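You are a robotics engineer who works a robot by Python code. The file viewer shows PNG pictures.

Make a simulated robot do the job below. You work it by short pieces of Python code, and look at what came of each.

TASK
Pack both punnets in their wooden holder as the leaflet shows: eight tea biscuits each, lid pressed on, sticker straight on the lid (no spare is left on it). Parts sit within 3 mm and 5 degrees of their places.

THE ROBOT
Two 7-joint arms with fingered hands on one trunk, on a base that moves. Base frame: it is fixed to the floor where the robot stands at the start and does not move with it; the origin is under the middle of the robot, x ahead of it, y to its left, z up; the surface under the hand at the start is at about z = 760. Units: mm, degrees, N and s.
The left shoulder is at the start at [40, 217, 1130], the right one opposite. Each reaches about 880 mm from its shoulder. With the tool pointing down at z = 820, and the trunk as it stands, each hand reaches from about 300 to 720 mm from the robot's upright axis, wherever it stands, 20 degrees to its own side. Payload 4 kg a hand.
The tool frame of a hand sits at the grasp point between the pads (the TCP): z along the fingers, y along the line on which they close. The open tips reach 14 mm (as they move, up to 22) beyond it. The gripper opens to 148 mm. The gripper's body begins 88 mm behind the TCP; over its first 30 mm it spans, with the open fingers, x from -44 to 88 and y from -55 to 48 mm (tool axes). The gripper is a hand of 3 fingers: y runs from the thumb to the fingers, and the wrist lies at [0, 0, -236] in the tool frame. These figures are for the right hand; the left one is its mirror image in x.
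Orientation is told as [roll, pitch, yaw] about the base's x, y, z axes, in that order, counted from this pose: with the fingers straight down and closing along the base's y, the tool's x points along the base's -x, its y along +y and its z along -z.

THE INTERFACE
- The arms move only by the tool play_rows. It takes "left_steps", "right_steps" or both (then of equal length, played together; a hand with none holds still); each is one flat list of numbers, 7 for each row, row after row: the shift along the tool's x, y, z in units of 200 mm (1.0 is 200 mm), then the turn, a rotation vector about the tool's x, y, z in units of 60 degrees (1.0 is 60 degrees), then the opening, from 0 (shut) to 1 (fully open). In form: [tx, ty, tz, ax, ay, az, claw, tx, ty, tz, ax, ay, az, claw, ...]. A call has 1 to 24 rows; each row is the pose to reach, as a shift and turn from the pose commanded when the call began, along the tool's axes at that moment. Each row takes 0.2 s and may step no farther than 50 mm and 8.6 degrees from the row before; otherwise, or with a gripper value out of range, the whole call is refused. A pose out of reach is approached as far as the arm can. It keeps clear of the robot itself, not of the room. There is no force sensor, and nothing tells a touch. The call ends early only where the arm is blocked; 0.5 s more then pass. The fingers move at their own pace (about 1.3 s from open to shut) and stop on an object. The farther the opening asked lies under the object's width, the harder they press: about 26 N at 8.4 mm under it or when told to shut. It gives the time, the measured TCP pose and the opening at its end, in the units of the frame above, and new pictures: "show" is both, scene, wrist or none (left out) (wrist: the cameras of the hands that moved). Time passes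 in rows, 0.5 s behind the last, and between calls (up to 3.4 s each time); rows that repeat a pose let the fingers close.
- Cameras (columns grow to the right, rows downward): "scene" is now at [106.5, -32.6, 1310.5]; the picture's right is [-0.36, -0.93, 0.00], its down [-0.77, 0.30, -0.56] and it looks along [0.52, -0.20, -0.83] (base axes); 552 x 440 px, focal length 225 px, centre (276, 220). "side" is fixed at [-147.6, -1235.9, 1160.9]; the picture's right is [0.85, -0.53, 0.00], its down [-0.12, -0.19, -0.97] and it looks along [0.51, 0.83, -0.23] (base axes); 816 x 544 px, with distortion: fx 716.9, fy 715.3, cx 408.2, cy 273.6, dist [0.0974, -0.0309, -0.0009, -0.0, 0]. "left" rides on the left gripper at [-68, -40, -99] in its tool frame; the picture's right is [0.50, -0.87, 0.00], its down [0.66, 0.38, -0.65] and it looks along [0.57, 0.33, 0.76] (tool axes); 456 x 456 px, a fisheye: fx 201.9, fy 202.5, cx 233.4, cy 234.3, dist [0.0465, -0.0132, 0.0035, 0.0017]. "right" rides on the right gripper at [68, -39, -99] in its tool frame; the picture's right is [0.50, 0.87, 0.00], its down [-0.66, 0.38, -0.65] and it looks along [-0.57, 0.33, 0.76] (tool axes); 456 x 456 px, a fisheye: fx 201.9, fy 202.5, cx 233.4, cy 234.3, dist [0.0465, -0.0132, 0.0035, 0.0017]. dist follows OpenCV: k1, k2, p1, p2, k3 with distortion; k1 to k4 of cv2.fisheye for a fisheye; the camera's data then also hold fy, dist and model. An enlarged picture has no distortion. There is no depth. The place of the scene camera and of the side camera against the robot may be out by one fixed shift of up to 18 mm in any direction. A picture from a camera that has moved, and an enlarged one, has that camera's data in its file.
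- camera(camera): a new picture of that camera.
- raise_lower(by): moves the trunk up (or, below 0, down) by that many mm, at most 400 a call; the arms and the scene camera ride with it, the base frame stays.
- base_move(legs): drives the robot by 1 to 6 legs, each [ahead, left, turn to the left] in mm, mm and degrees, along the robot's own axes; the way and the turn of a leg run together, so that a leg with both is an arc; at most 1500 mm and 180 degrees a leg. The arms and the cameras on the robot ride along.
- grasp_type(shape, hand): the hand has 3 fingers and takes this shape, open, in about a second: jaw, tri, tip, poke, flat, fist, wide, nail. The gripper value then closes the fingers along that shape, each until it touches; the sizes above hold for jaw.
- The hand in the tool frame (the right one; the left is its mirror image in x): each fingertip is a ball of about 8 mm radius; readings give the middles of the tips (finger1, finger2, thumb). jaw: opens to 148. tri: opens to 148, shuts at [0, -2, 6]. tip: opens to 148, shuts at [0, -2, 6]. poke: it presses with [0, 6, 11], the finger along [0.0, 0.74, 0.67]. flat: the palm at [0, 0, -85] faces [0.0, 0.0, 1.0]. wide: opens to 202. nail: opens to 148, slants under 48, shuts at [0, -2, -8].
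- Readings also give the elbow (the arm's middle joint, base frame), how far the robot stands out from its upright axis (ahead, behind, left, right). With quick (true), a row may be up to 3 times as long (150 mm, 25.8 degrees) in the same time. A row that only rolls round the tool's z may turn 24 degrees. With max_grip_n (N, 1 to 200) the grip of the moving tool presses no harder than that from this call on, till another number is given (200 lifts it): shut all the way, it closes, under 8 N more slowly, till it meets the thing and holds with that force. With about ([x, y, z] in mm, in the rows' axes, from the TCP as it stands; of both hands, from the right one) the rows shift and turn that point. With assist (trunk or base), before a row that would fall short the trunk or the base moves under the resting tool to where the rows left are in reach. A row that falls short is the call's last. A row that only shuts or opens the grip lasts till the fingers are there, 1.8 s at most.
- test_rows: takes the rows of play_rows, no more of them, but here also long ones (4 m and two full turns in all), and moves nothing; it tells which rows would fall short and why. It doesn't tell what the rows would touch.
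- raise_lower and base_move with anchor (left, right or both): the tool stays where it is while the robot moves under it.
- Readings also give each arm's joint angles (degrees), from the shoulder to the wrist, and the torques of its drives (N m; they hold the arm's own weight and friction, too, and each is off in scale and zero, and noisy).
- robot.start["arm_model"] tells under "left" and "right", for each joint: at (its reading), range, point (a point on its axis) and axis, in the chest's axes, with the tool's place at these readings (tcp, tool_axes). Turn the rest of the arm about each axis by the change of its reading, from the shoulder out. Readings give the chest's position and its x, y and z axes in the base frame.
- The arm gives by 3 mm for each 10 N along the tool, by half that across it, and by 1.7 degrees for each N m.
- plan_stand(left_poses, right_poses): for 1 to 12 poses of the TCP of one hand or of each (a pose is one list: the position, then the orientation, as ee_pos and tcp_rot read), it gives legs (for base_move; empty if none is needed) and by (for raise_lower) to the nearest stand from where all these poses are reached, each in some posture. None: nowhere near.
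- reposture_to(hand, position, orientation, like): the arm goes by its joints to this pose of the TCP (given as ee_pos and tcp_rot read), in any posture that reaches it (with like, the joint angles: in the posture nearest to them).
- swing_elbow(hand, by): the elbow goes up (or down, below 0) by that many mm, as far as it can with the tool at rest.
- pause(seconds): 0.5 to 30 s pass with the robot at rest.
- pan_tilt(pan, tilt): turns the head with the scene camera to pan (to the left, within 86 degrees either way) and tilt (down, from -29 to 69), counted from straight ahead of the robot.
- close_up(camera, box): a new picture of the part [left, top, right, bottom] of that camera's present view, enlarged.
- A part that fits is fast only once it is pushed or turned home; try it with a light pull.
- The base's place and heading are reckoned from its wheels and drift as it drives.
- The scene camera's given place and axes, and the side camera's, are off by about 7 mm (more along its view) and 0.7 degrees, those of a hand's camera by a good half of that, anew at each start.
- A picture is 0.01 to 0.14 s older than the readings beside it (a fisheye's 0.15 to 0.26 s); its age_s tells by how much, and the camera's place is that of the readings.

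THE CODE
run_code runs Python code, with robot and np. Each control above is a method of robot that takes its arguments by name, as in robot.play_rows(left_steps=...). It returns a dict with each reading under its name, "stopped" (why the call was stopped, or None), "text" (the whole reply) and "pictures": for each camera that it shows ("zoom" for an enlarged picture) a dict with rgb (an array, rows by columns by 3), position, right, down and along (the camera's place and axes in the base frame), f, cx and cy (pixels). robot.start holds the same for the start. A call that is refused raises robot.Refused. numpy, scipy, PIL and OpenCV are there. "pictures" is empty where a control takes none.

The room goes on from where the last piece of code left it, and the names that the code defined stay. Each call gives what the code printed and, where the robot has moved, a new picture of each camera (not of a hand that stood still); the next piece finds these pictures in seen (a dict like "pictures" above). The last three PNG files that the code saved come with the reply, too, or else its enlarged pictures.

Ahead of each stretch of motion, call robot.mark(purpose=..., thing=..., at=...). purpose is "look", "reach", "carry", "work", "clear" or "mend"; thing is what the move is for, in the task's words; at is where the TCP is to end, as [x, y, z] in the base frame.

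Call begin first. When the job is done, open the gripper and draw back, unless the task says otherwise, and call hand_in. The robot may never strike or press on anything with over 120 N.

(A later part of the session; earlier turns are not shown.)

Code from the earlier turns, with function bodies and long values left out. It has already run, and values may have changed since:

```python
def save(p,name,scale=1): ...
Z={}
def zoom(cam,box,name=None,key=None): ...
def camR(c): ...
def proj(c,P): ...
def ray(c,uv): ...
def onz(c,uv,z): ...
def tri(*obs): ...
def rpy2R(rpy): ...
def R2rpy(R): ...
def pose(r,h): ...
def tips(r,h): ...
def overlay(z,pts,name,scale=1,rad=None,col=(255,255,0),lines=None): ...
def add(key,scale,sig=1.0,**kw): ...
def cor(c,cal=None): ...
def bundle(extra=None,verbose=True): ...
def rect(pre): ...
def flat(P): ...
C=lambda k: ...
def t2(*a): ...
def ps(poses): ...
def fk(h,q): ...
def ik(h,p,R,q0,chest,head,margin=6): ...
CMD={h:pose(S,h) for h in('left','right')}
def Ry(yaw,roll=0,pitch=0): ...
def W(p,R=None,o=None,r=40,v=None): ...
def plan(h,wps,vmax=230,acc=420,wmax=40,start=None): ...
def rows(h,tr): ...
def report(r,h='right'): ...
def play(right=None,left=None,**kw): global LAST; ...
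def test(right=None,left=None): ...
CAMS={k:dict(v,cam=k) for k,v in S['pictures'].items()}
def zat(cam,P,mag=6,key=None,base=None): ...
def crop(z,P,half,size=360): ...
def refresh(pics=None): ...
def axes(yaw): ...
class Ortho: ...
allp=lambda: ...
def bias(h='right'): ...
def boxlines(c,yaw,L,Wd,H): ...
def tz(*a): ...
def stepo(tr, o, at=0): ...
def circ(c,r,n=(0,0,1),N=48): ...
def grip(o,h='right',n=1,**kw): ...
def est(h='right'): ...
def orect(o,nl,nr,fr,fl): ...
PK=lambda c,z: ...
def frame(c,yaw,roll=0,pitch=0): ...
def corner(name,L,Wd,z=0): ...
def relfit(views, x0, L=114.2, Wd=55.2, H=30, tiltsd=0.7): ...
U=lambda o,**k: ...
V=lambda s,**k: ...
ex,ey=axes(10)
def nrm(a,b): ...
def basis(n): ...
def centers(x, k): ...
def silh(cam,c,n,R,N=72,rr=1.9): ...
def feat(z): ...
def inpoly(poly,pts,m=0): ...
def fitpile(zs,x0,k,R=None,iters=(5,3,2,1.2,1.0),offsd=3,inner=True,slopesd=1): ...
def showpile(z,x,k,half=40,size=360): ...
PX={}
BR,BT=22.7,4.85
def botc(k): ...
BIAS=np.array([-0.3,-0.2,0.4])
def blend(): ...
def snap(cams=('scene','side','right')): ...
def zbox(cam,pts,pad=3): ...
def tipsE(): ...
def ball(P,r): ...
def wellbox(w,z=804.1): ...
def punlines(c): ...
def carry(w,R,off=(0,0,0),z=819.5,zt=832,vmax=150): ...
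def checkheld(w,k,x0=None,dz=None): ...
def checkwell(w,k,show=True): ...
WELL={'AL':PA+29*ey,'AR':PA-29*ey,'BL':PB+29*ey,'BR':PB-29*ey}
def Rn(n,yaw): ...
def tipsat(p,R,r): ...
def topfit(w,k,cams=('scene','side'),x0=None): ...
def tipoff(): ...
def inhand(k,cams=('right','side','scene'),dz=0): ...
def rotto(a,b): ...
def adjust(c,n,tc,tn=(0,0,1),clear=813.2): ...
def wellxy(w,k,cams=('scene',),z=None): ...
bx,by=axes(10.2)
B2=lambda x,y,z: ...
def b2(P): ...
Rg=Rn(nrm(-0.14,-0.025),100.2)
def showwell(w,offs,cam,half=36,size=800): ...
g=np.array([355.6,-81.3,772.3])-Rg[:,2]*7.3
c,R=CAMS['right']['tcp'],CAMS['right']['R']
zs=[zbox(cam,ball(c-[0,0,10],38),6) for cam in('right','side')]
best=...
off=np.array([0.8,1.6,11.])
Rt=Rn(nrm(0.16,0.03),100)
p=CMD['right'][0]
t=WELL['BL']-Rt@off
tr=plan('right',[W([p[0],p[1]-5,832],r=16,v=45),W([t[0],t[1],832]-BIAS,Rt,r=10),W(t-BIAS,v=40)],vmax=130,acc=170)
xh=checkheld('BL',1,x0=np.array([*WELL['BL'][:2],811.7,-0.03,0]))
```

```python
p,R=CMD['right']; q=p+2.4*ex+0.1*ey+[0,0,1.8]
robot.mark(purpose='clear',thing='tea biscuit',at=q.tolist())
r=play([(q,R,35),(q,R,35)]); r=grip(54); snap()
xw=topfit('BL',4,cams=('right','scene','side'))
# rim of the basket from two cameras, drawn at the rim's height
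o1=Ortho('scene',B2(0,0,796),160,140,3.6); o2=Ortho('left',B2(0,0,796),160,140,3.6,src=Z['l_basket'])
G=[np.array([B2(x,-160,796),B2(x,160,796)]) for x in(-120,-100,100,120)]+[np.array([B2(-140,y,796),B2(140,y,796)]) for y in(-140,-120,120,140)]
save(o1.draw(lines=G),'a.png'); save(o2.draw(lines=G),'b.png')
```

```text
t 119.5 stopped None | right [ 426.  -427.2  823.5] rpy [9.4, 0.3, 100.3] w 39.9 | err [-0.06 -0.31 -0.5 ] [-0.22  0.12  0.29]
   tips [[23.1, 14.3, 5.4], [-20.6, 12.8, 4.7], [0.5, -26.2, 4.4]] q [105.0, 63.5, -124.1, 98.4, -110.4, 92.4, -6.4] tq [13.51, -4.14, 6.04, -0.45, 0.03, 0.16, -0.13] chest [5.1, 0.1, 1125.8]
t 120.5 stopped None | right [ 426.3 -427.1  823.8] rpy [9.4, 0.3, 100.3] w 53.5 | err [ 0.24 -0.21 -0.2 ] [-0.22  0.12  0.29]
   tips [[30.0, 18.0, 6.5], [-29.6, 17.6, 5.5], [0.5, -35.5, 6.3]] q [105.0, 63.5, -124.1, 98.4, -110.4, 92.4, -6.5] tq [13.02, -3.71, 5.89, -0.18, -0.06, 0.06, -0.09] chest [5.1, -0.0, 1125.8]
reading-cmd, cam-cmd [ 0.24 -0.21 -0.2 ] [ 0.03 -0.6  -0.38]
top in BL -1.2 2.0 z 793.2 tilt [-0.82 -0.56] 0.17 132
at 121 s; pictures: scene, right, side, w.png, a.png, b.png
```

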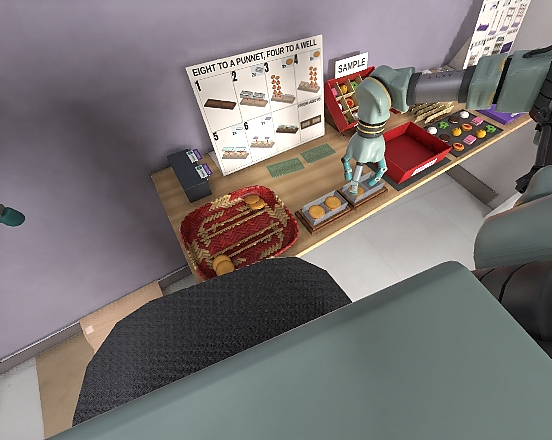

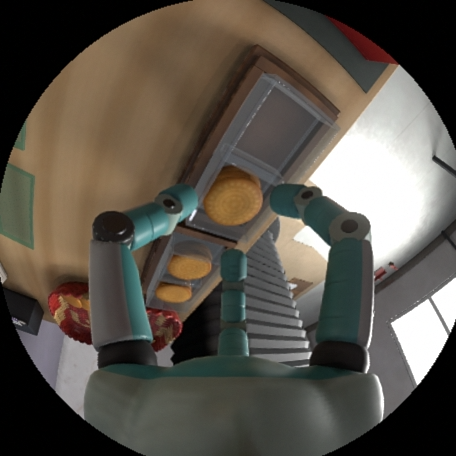

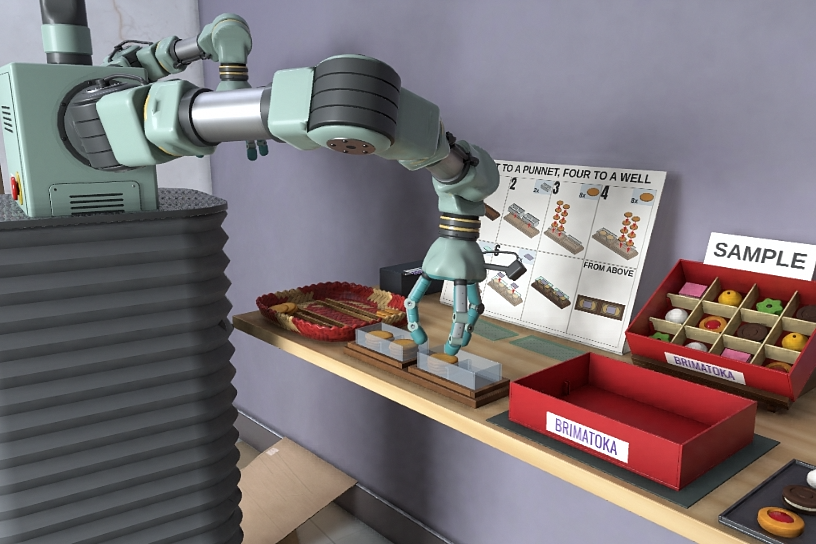

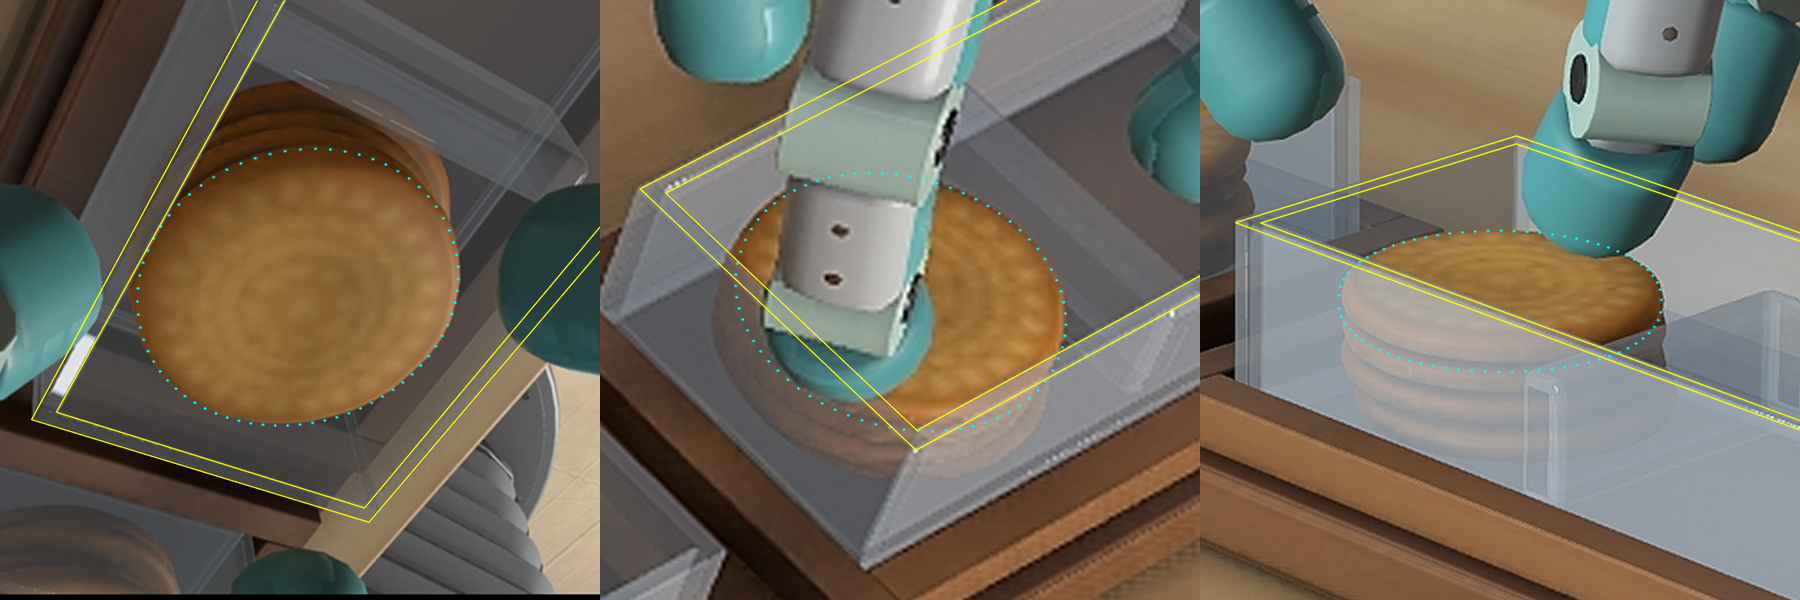

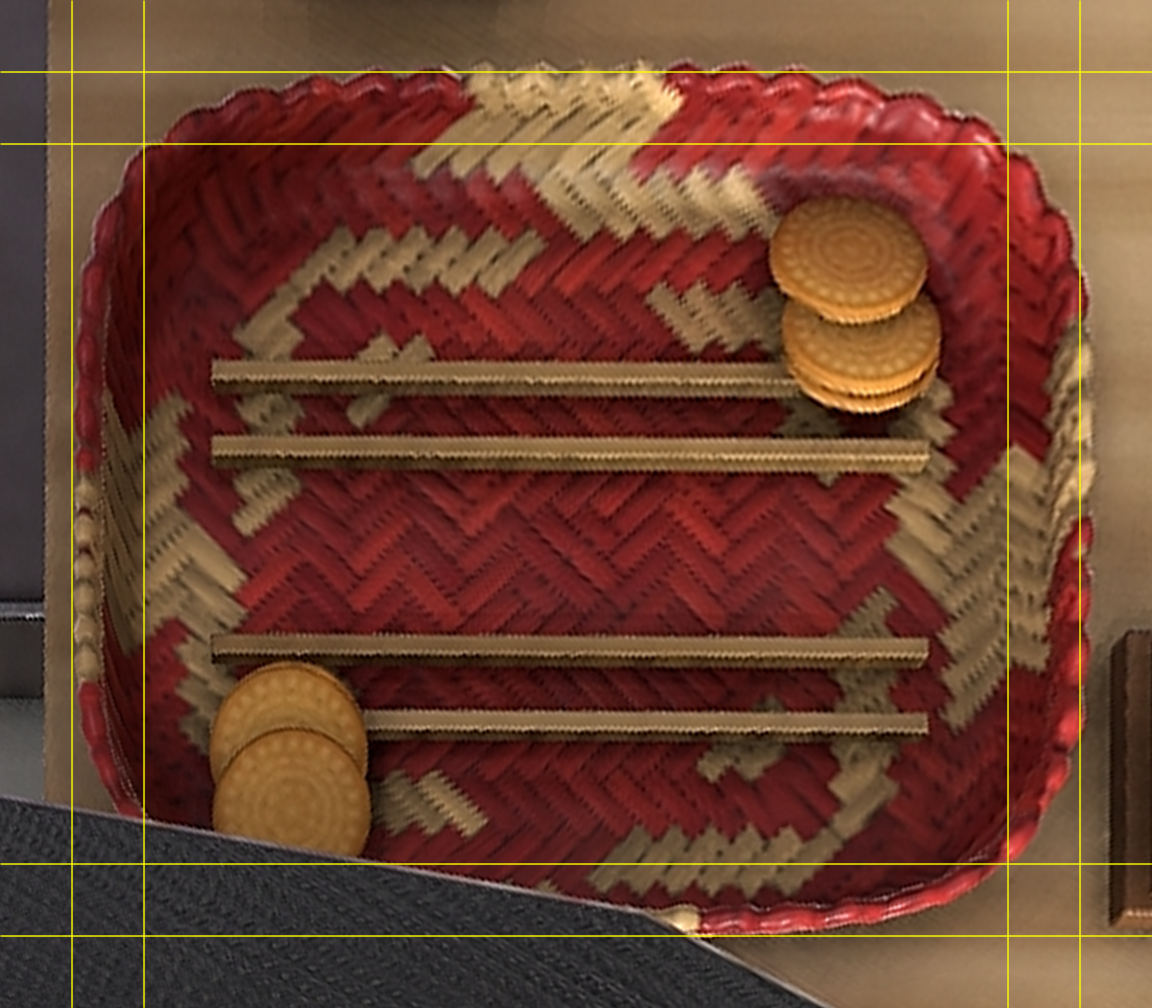

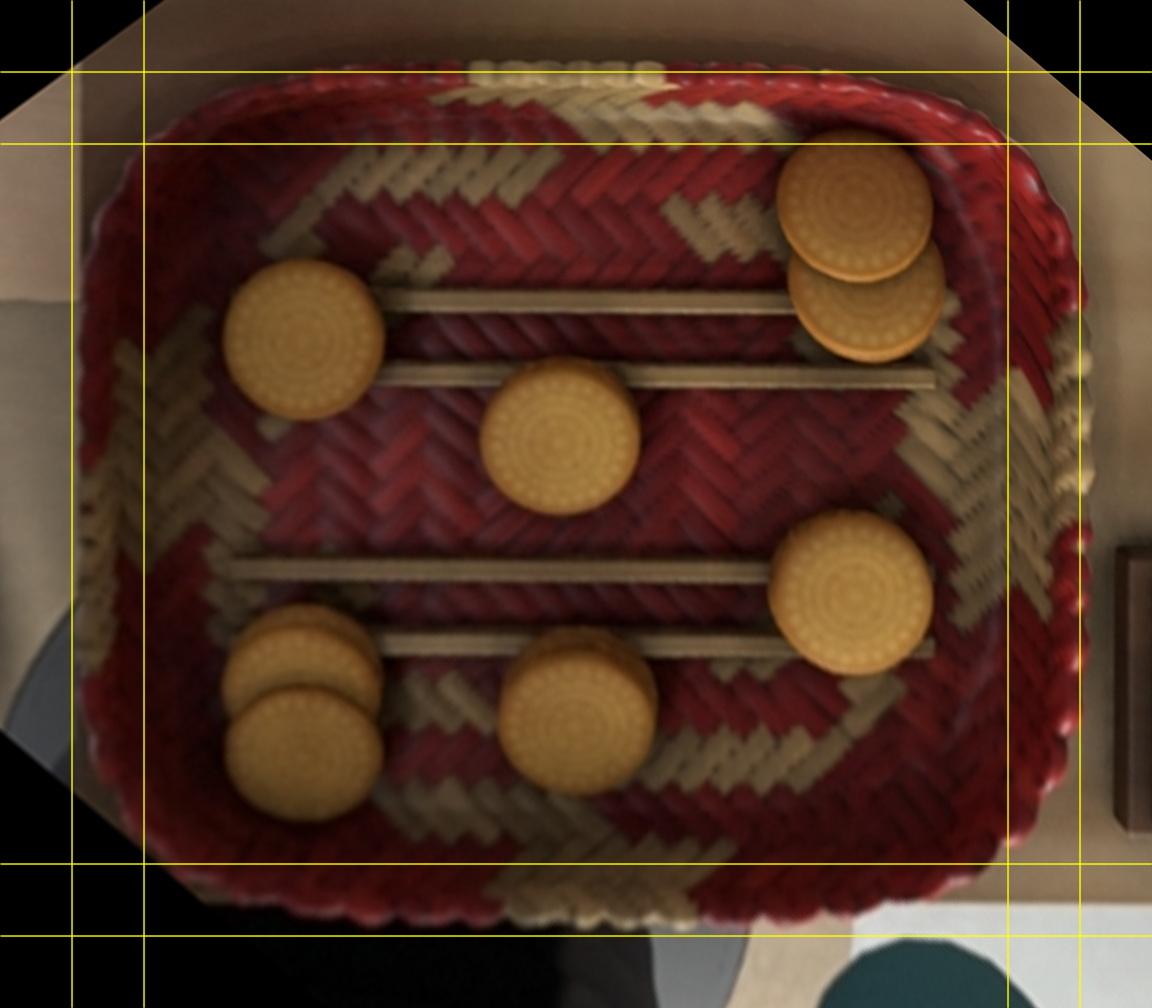

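```python
cs,n=centers(PX['c'],3); print([b2(c) for c in cs],n)
Rg=Rn(bx*0.14+[0,0,1],100.2); TH=np.array([0,-35.3,6.1])
cp=cs[0]+n*BT/2; dn=bx-n*(n@bx); dn/=np.linalg.norm(dn); cp=cp+dn*4
g=cp+n*8.5-Rg@TH; print(b2(tipsat(g,Rg,35.3)))
robot.mark(purpose='reach',thing='tea biscuit',at=g.tolist())
p,R=CMD['right']
tr=plan('right',[W([p[0],p[1],842],R,r=18,v=100),W(g+[0,0,50],Rg,r=20),W(g+[0,0,20]-BIAS,v=80)],vmax=220)
r=play(tr); snap()
zr=zbox('right',np.vstack([ball(cs[0],34),ball(cs[2],34)])); Z['h_c']=zr
xr,e,nn=fitpile([zr,Z['p_c_scene'],Z['p_c_side'],Z['p_c_left'],Z['h_b'] if False else zbox('side',ball(cs[1],45))],PX['c'],3,iters=(2.5,1.5,1)); print(PX['c'],xr,e,nn)
save(showpile(zr,xr,3,48,700),'a.png')
save(wellxy('BL',4),'w.png')
T1=tipsE(); za=zbox('side',np.vstack([T1,ball(cs[1],45)]),6); overlay(cor(za),T1,'c.png',1.5,8)
```

```text
[array([ 82.46, -81.45, 777.41]), array([ 60.96, -84.72, 779.16]), array([ 58.25, -85.63, 774.91])] [0.31 0.02 0.95]
[[  37.2  -112.32  794.01]
 [  37.2   -51.18  794.01]
 [  89.64  -81.75  786.66]]
t 123.9 stopped None | right [ 488.9 -138.2  816.4] rpy [8.1, 0.1, 100.1] w 53.7 | err [-0.52  0.23 -0.7 ] [-0.12  0.11 -0.1 ]
   tips [[30.0, 18.0, 6.5], [-29.6, 17.6, 5.5], [0.5, -35.5, 6.3]] q [93.9, 27.2, -110.8, 92.9, -107.3, 90.0, 26.0] tq [18.26, 0.1, 5.81, -0.34, -0.02, 0.01, -0.14] chest [4.5, 1.2, 1129.9]
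reading-cmd, cam-cmd [-0.52  0.23 -0.7 ] [-0.23 -0.35  0.8 ]
[ 515.58 -133.56  777.41    0.32    0.02  -20.11   -6.91  -21.18   -8.18] [ 515.72 -133.54  777.17    0.3     0.07  -20.24   -6.87  -21.41   -7.85] 0.2339237785736548 375
well BL biscuit 4 offset -1.5 3.0 rms 0.19 35
at 124 s; pictures: scene, right, side, a.png, w.png, c.png
```

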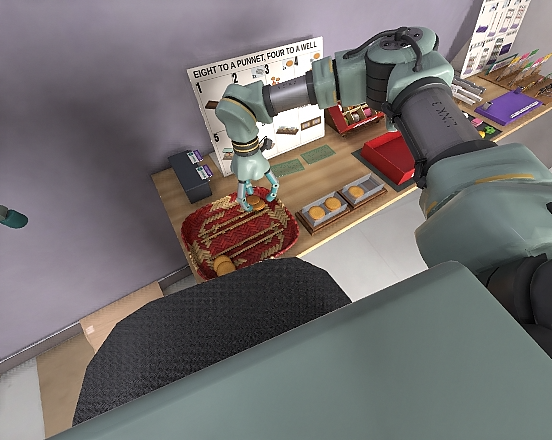

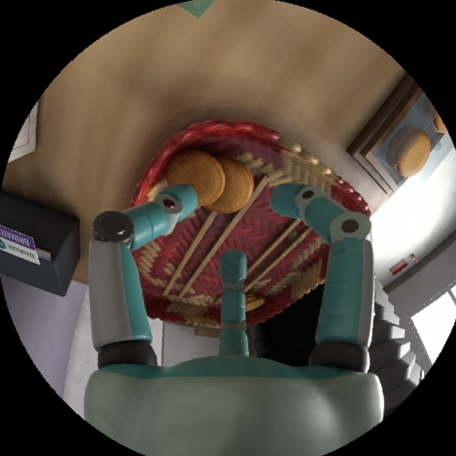

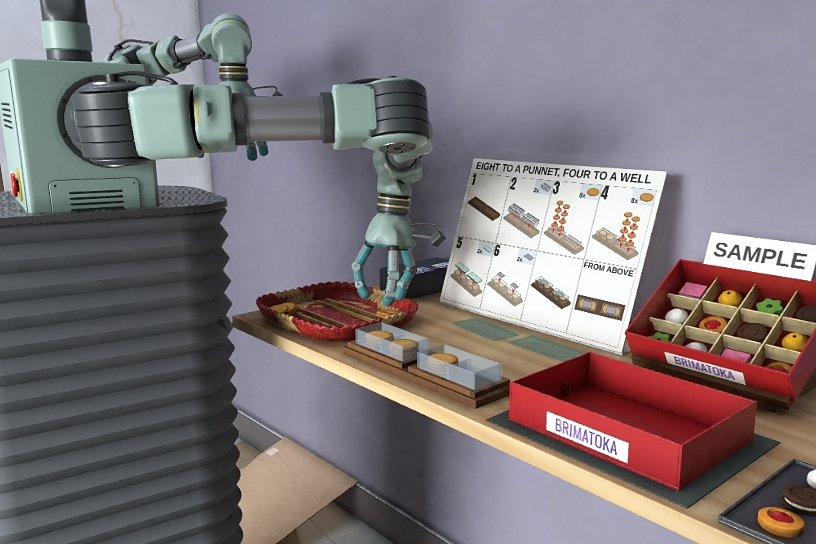

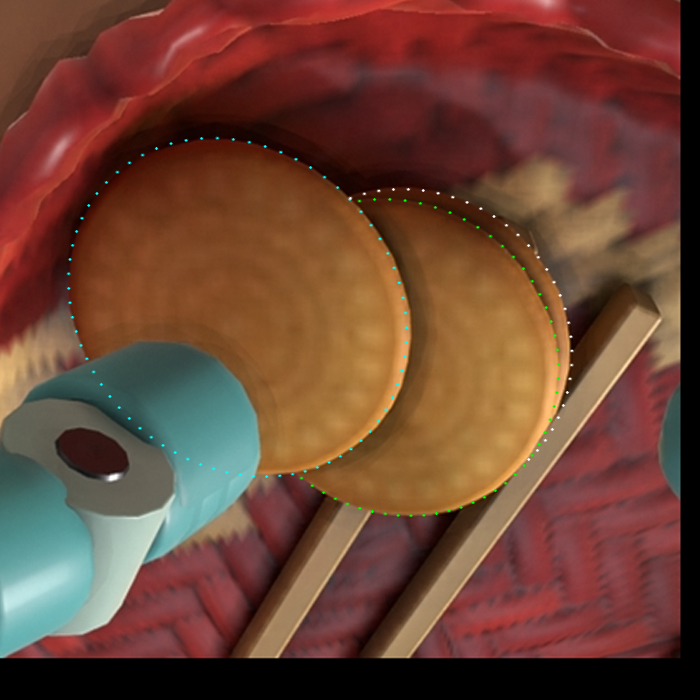

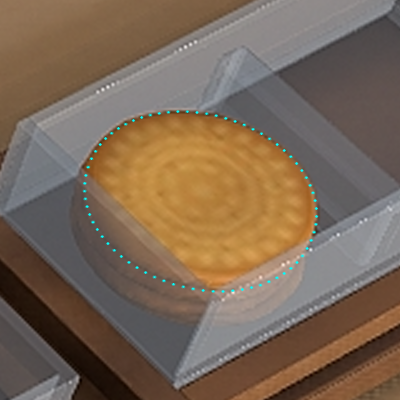

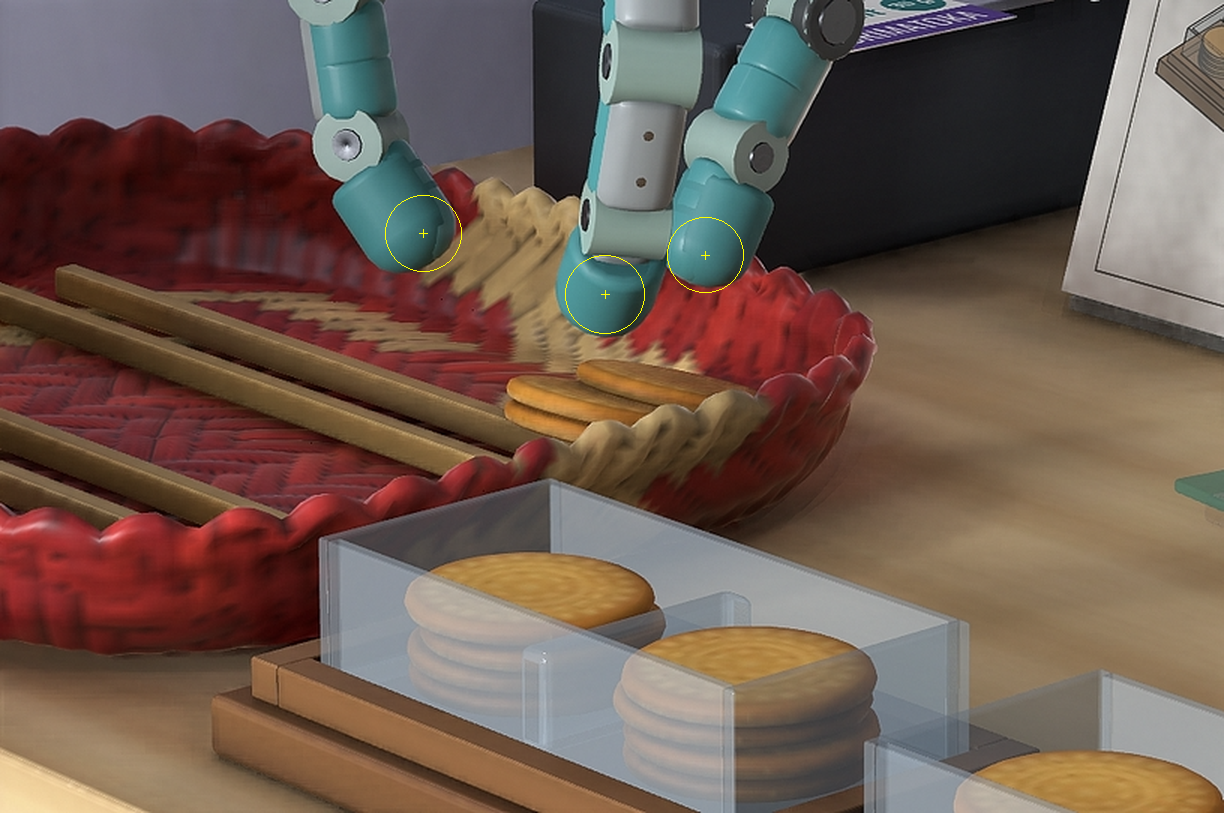

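```python
PX['c']=xr.copy(); PX['c'][3:5]=[0.303,0.055]; cs,n=centers(PX['c'],3); dn=bx-n*(n@bx); dn/=np.linalg.norm(dn)
TH=np.array([0.3,-35.3,6.1]); cp=cs[0]+n*BT/2+dn*4; g=cp+n*6.3-Rg@TH
robot.mark(purpose='work',thing='tea biscuit',at=g.tolist())
r=play(plan('right',[W(g+n*6-BIAS,v=40,r=3),W(g-BIAS,v=15)])); snap()
T1=tipsE(); print((T1[2]-cp)@n); zs=[zbox('side',ball(cs[0],40),6),zbox('right',ball(cs[0],40),6)]
save(np.hstack([showpile(z,PX['c'],3,45,650) for z in zs]),'a.png')
```

```text
t 125.3 stopped None | right [ 488.5 -138.   795.3] rpy [8.1, 0.1, 100.1] w 53.7 | err [-0.19 -0.05  0.43] [-0.12  0.11 -0.1 ]
   tips [[30.0, 18.0, 6.5], [-29.6, 17.6, 5.5], [0.5, -35.5, 6.3]] q [91.5, 26.8, -111.2, 92.0, -108.5, 88.1, 26.8] tq [17.77, -0.51, 5.78, 0.32, -0.06, 0.0, -0.03] chest [4.5, 1.2, 1130.0]
reading-cmd, cam-cmd [-0.19 -0.05  0.43] [ 1.41 -1.09  0.16]
6.13883139586184
at 127 s; pictures: scene, right, side, a.png
```

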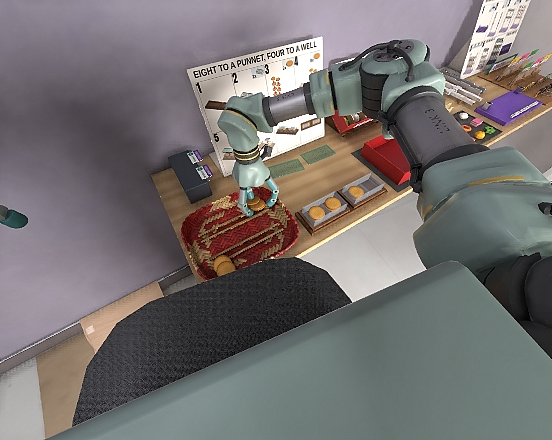

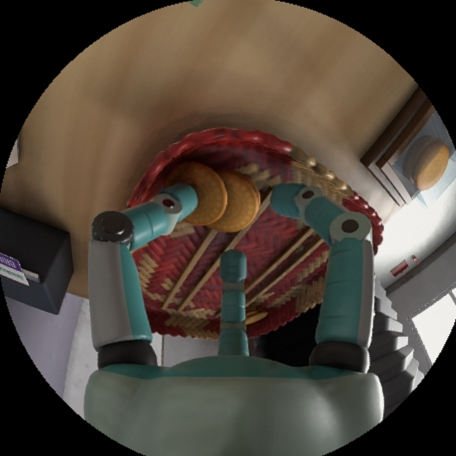

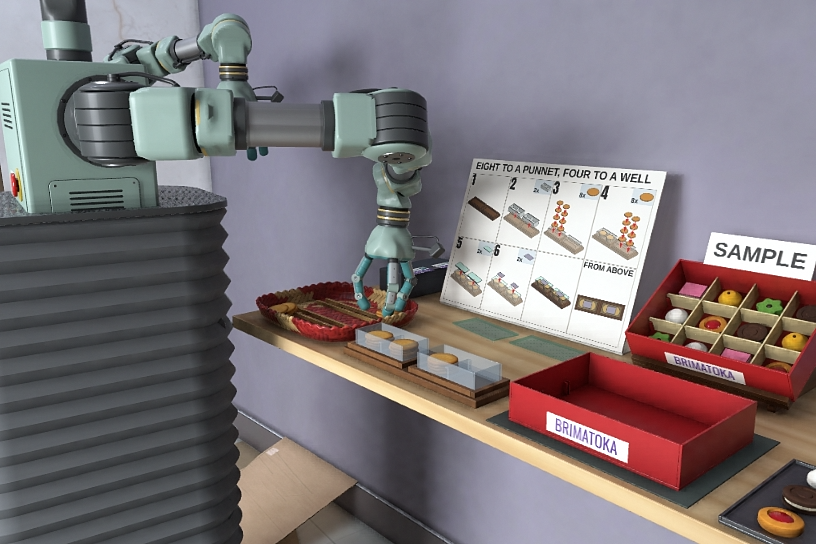

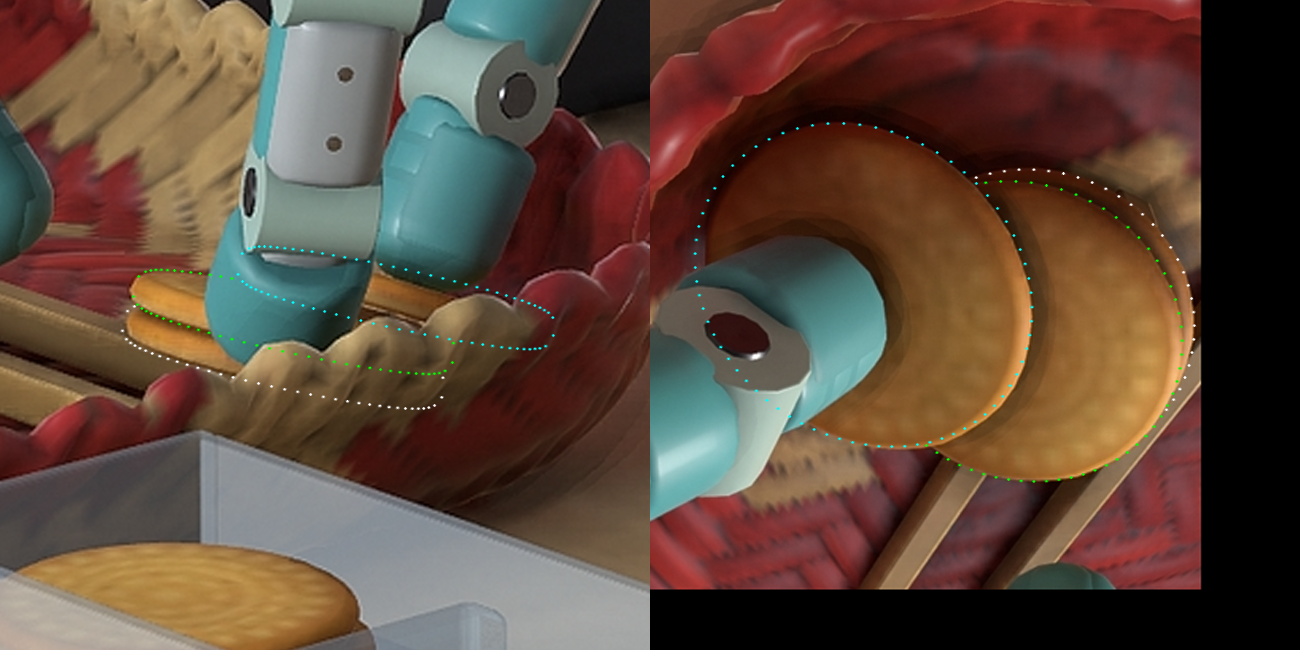

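```python
def inplane(c,n,x,y): # point of the plane through c at basket x',y'
    P=B2(x,y,0); P[2]=c[2]-((P[:2]-c[:2])@n[:2])/n[2]; return P
tgt=inplane(cs[0],n,51.5,-68.2); dv=tgt-cs[0]; print(dv)
g1=g-n*1.3
r=play(plan('right',[W(g1-BIAS,v=10,r=0.5),W(g1+dv*0.5-BIAS,v=25)])); snap()
x1=PX['c'].copy(); a_,b_=basis(n); x1[:3]+=dv*0.5; x1[5:]-=np.array([dv@a_,dv@b_]*2)*0.5
zs=[zbox('side',ball(cs[1],45),6),zbox('right',ball(cs[1],45),6)]
save(np.hstack([showpile(z,x1,3,45,650) for z in zs]),'a.png')
```

```text
[-32.96   7.53   9.57]
t 128.3 stopped None | right [ 472.3 -134.4  797.9] rpy [8.0, 0.1, 100.1] w 53.4 | err [ 0.47 -0.15 -0.51] [-0.1   0.01 -0.1 ]
   tips [[30.0, 18.0, 6.5], [-29.6, 17.6, 5.5], [0.5, -35.5, 6.3]] q [91.9, 27.7, -111.0, 96.4, -109.5, 88.1, 30.5] tq [18.0, 0.16, 5.75, 0.48, 0.08, 0.2, -0.06] chest [4.4, 1.3, 1130.0]
reading-cmd, cam-cmd [ 0.47 -0.15 -0.51] [-0.01  0.13  0.44]
at 129 s; pictures: scene, right, side, a.png
```

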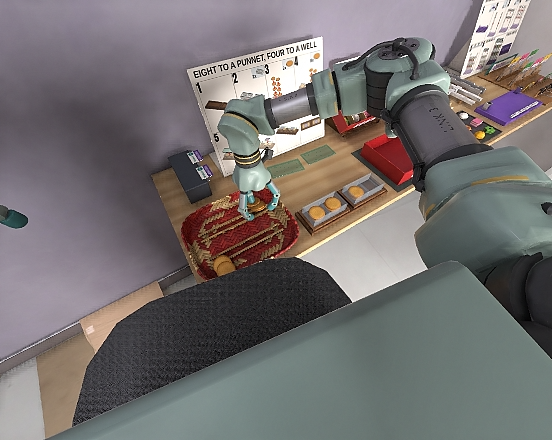

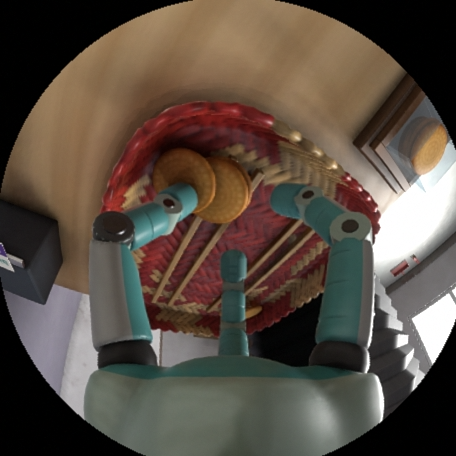

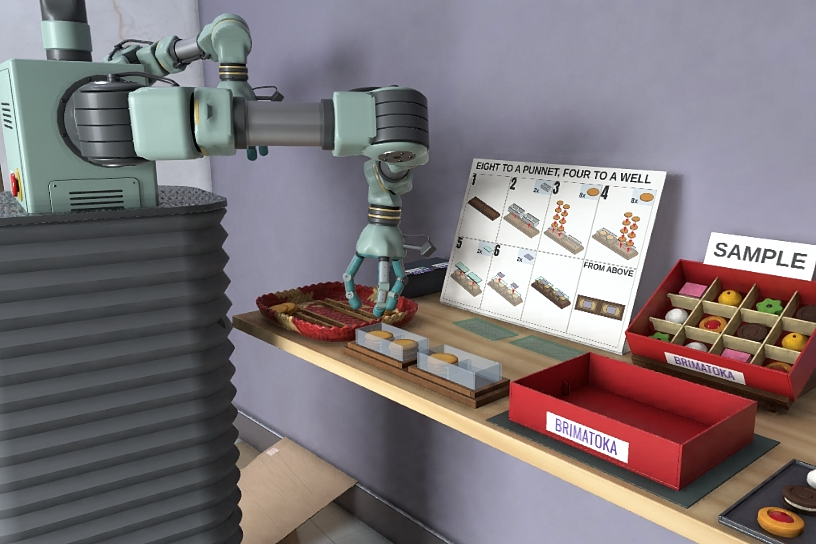

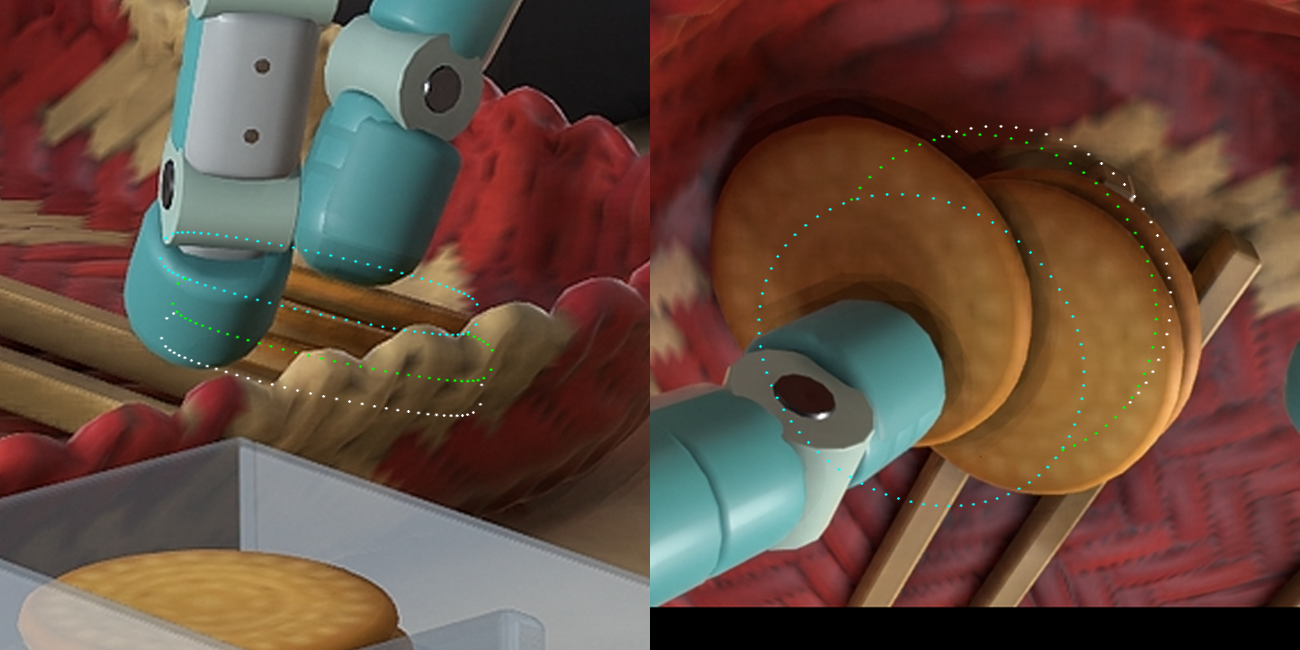

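```python
zs=[zbox('right',np.vstack([ball(cs[0],36),ball(cs[2],40)]),6),zbox('side',ball(cs[1],48),6),zbox('scene',ball(cs[1],48),6)]
x1=PX['c'].copy(); x1[:3]+=dv/np.linalg.norm(dv)*7-[0,0,1.5]
for it in range(2): x1,e,nn=fitpile(zs,x1,3,iters=(2.5,2,1.5,1),slopesd=0.05)
print(x1,e,nn,[b2(c) for c in centers(x1,3)[0]]); c1s,n1=centers(x1,3); print((tipsE()[2]-c1s[0])@n1-BT/2,b2(tipsE()))
save(np.hstack([showpile(z,x1,3,48,560) for z in zs]),'a.png')
```

```text
[ 508.67 -132.15  777.6     0.42    0.06  -19.83   -7.48  -20.58   -8.63] 0.1896679024958342 168 [array([ 75.91, -78.84, 777.6 ]), array([ 54.85, -82.89, 781.19]), array([ 52.1 , -83.81, 777.08])]
5.53909012276115 [[  20.54 -104.44  794.61]
 [  21.16  -44.84  795.54]
 [  73.58  -75.01  787.32]]
at 129 s; pictures: a.png
```

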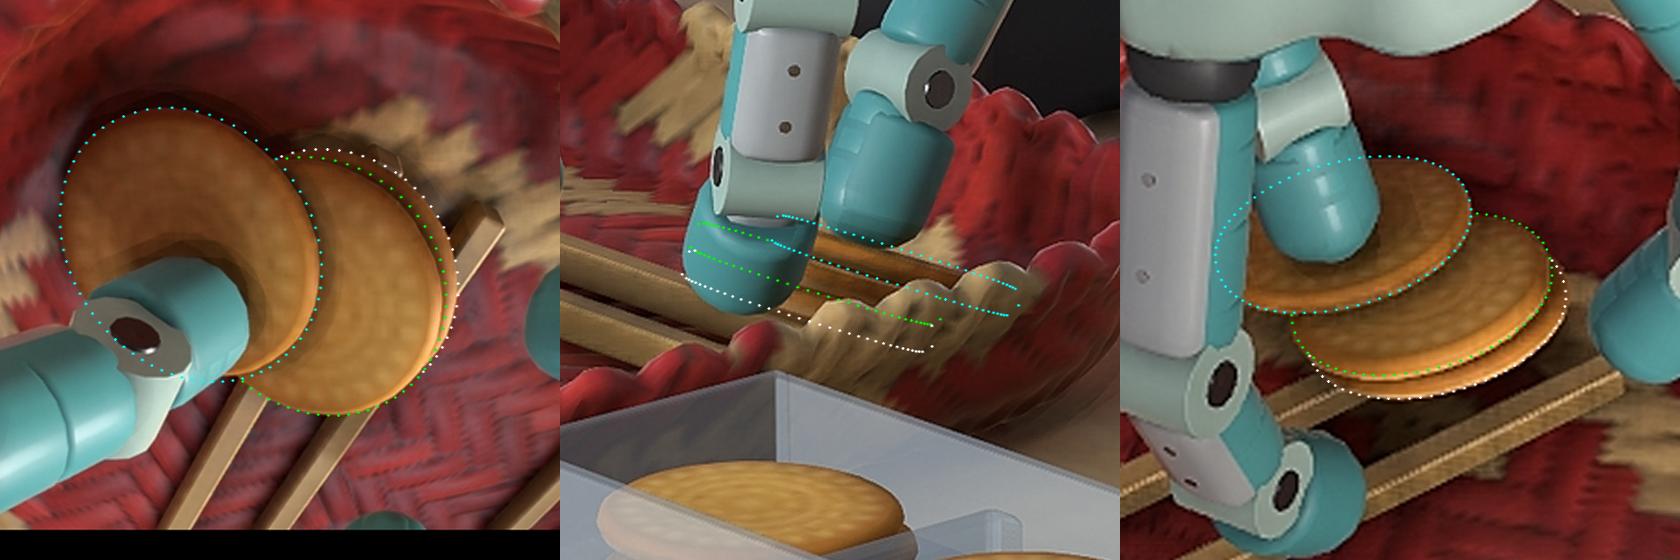

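```python
PX['c']=x1.copy(); cs,n=centers(x1,3); p=CMD['right'][0]; q=p-np.array([0,0,1.5])+0.4*bx
robot.mark(purpose='work',thing='tea biscuits',at=(q+by*58).tolist())
r=play(plan('right',[W(q,v=10,r=0.5),W(q+by*28,v=30)])); snap()
def refit(x,k,cams=('right','side','scene'),its=2,half=48,rng=(3,2,1.5,1),slopesd=0.05):
    cs,n=centers(x,k); zs=[zbox(cam,np.vstack([ball(cs[0],40),ball(cs[-1],40)]),6) for cam in cams]
    for it in range(its): x,e,nn=fitpile(zs,x,k,iters=rng,slopesd=slopesd)
    cs,n=centers(x,k); print('fit',[b2(c).round(1).tolist() for c in cs],'slope',round(n@bx/n[2],3),round(n@by/n[2],3),round(e,2),nn)
    save(np.hstack([showpile(z,x,k,half,560) for z in zs]),'a.png'); return x
x1=PX['c'].copy(); x1[:3]+=by*27; x1=refit(x1,3); print(b2(tipsE()))
```

```text
t 130.2 stopped None | right [ 467.8 -107.9  797.3] rpy [8.1, 0.1, 100.1] w 53.1 | err [ 0.54 -1.28  0.39] [-0.12  0.11 -0.1 ]
   tips [[30.0, 18.0, 6.5], [-29.6, 17.6, 5.5], [0.5, -35.5, 6.3]] q [91.1, 24.3, -110.1, 95.9, -109.7, 88.3, 33.4] tq [17.87, -0.85, 6.21, 0.05, 0.06, 0.08, -0.06] chest [4.4, 1.4, 1129.9]
reading-cmd, cam-cmd [ 0.54 -1.28  0.39] [-0.3  -1.    0.72]
fit [[75.9, -49.4, 778.0], [56.1, -53.6, 780.8], [51.8, -55.6, 777.2]] slope 0.423 -0.068 0.25 85
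[[ 20.73 -77.16 793.54]
 [ 21.35 -17.56 794.41]
 [ 73.77 -47.74 786.18]]
at 130 s; pictures: scene, right, side, a.png
```

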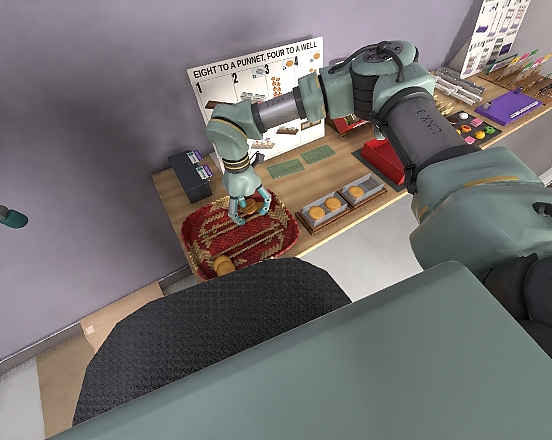

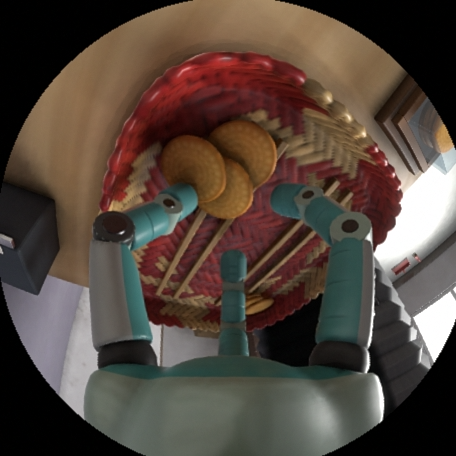

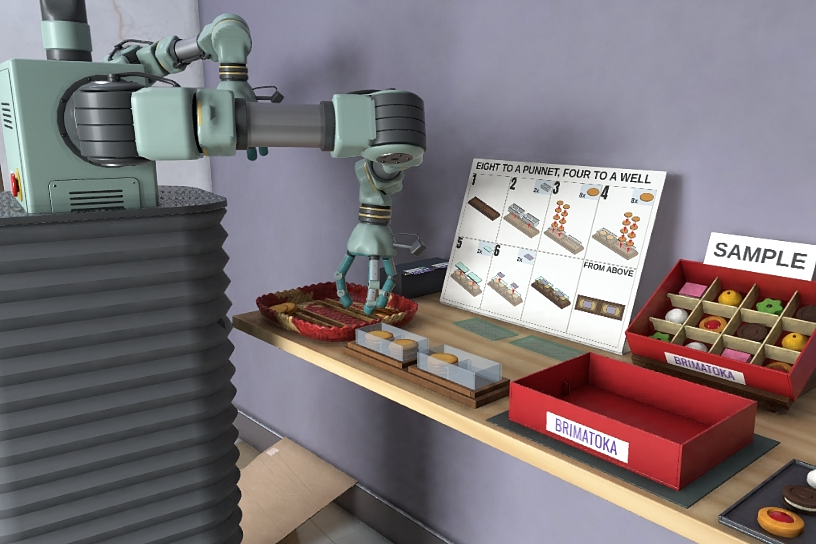

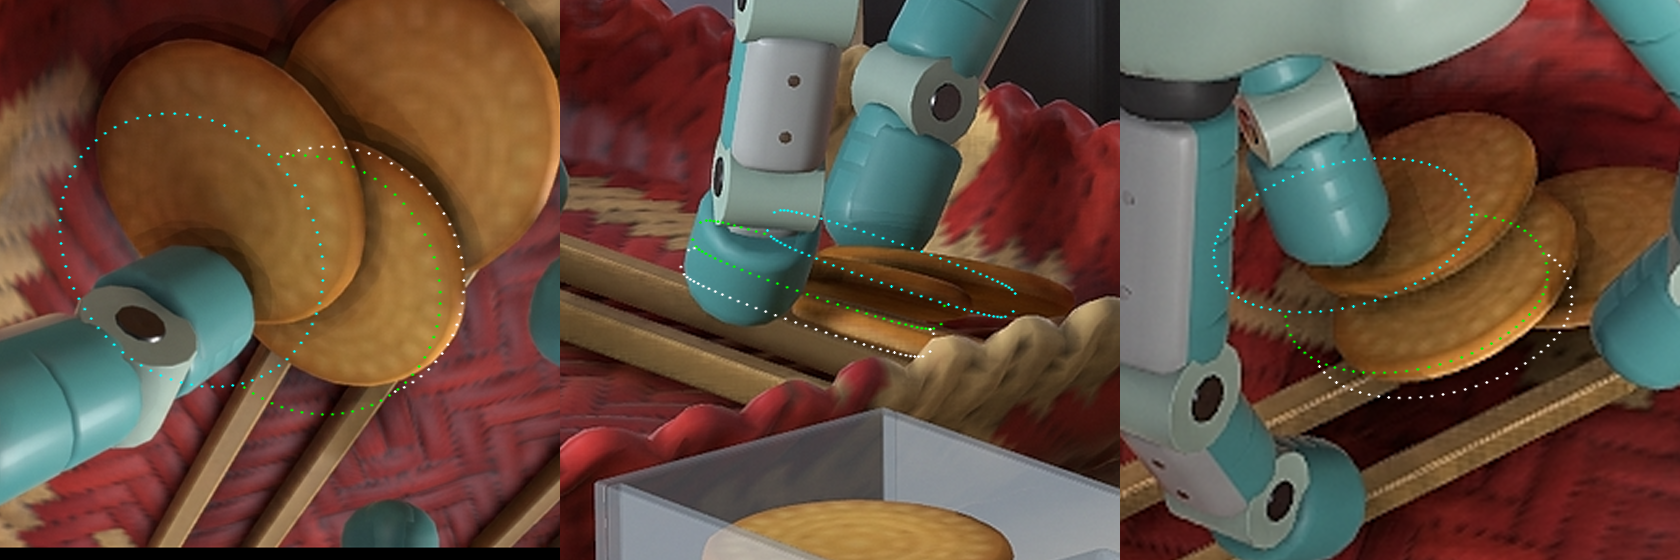

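```python
import inspect
snap()
c=B2(62,-62,775)
zr=zbox('right',ball(c,70),6); zs=zbox('scene',ball(c,70),6); za=zbox('side',ball(c,70),6)
save(crop(zr,c,65,800),'a.png'); save(np.hstack([crop(zs,c,65,600)['rgb'],crop(za,c,65,600)['rgb']]),'b.png')
c=B2(0,0,775); z=zbox('scene',ball(c,150),6); save(crop(z,c,150,900),'c.png')
```

```text
reading-cmd, cam-cmd [ 0.54 -1.28  0.39] [-0.3  -1.    0.72]
at 130 s; pictures: a.png, b.png, c.png
```

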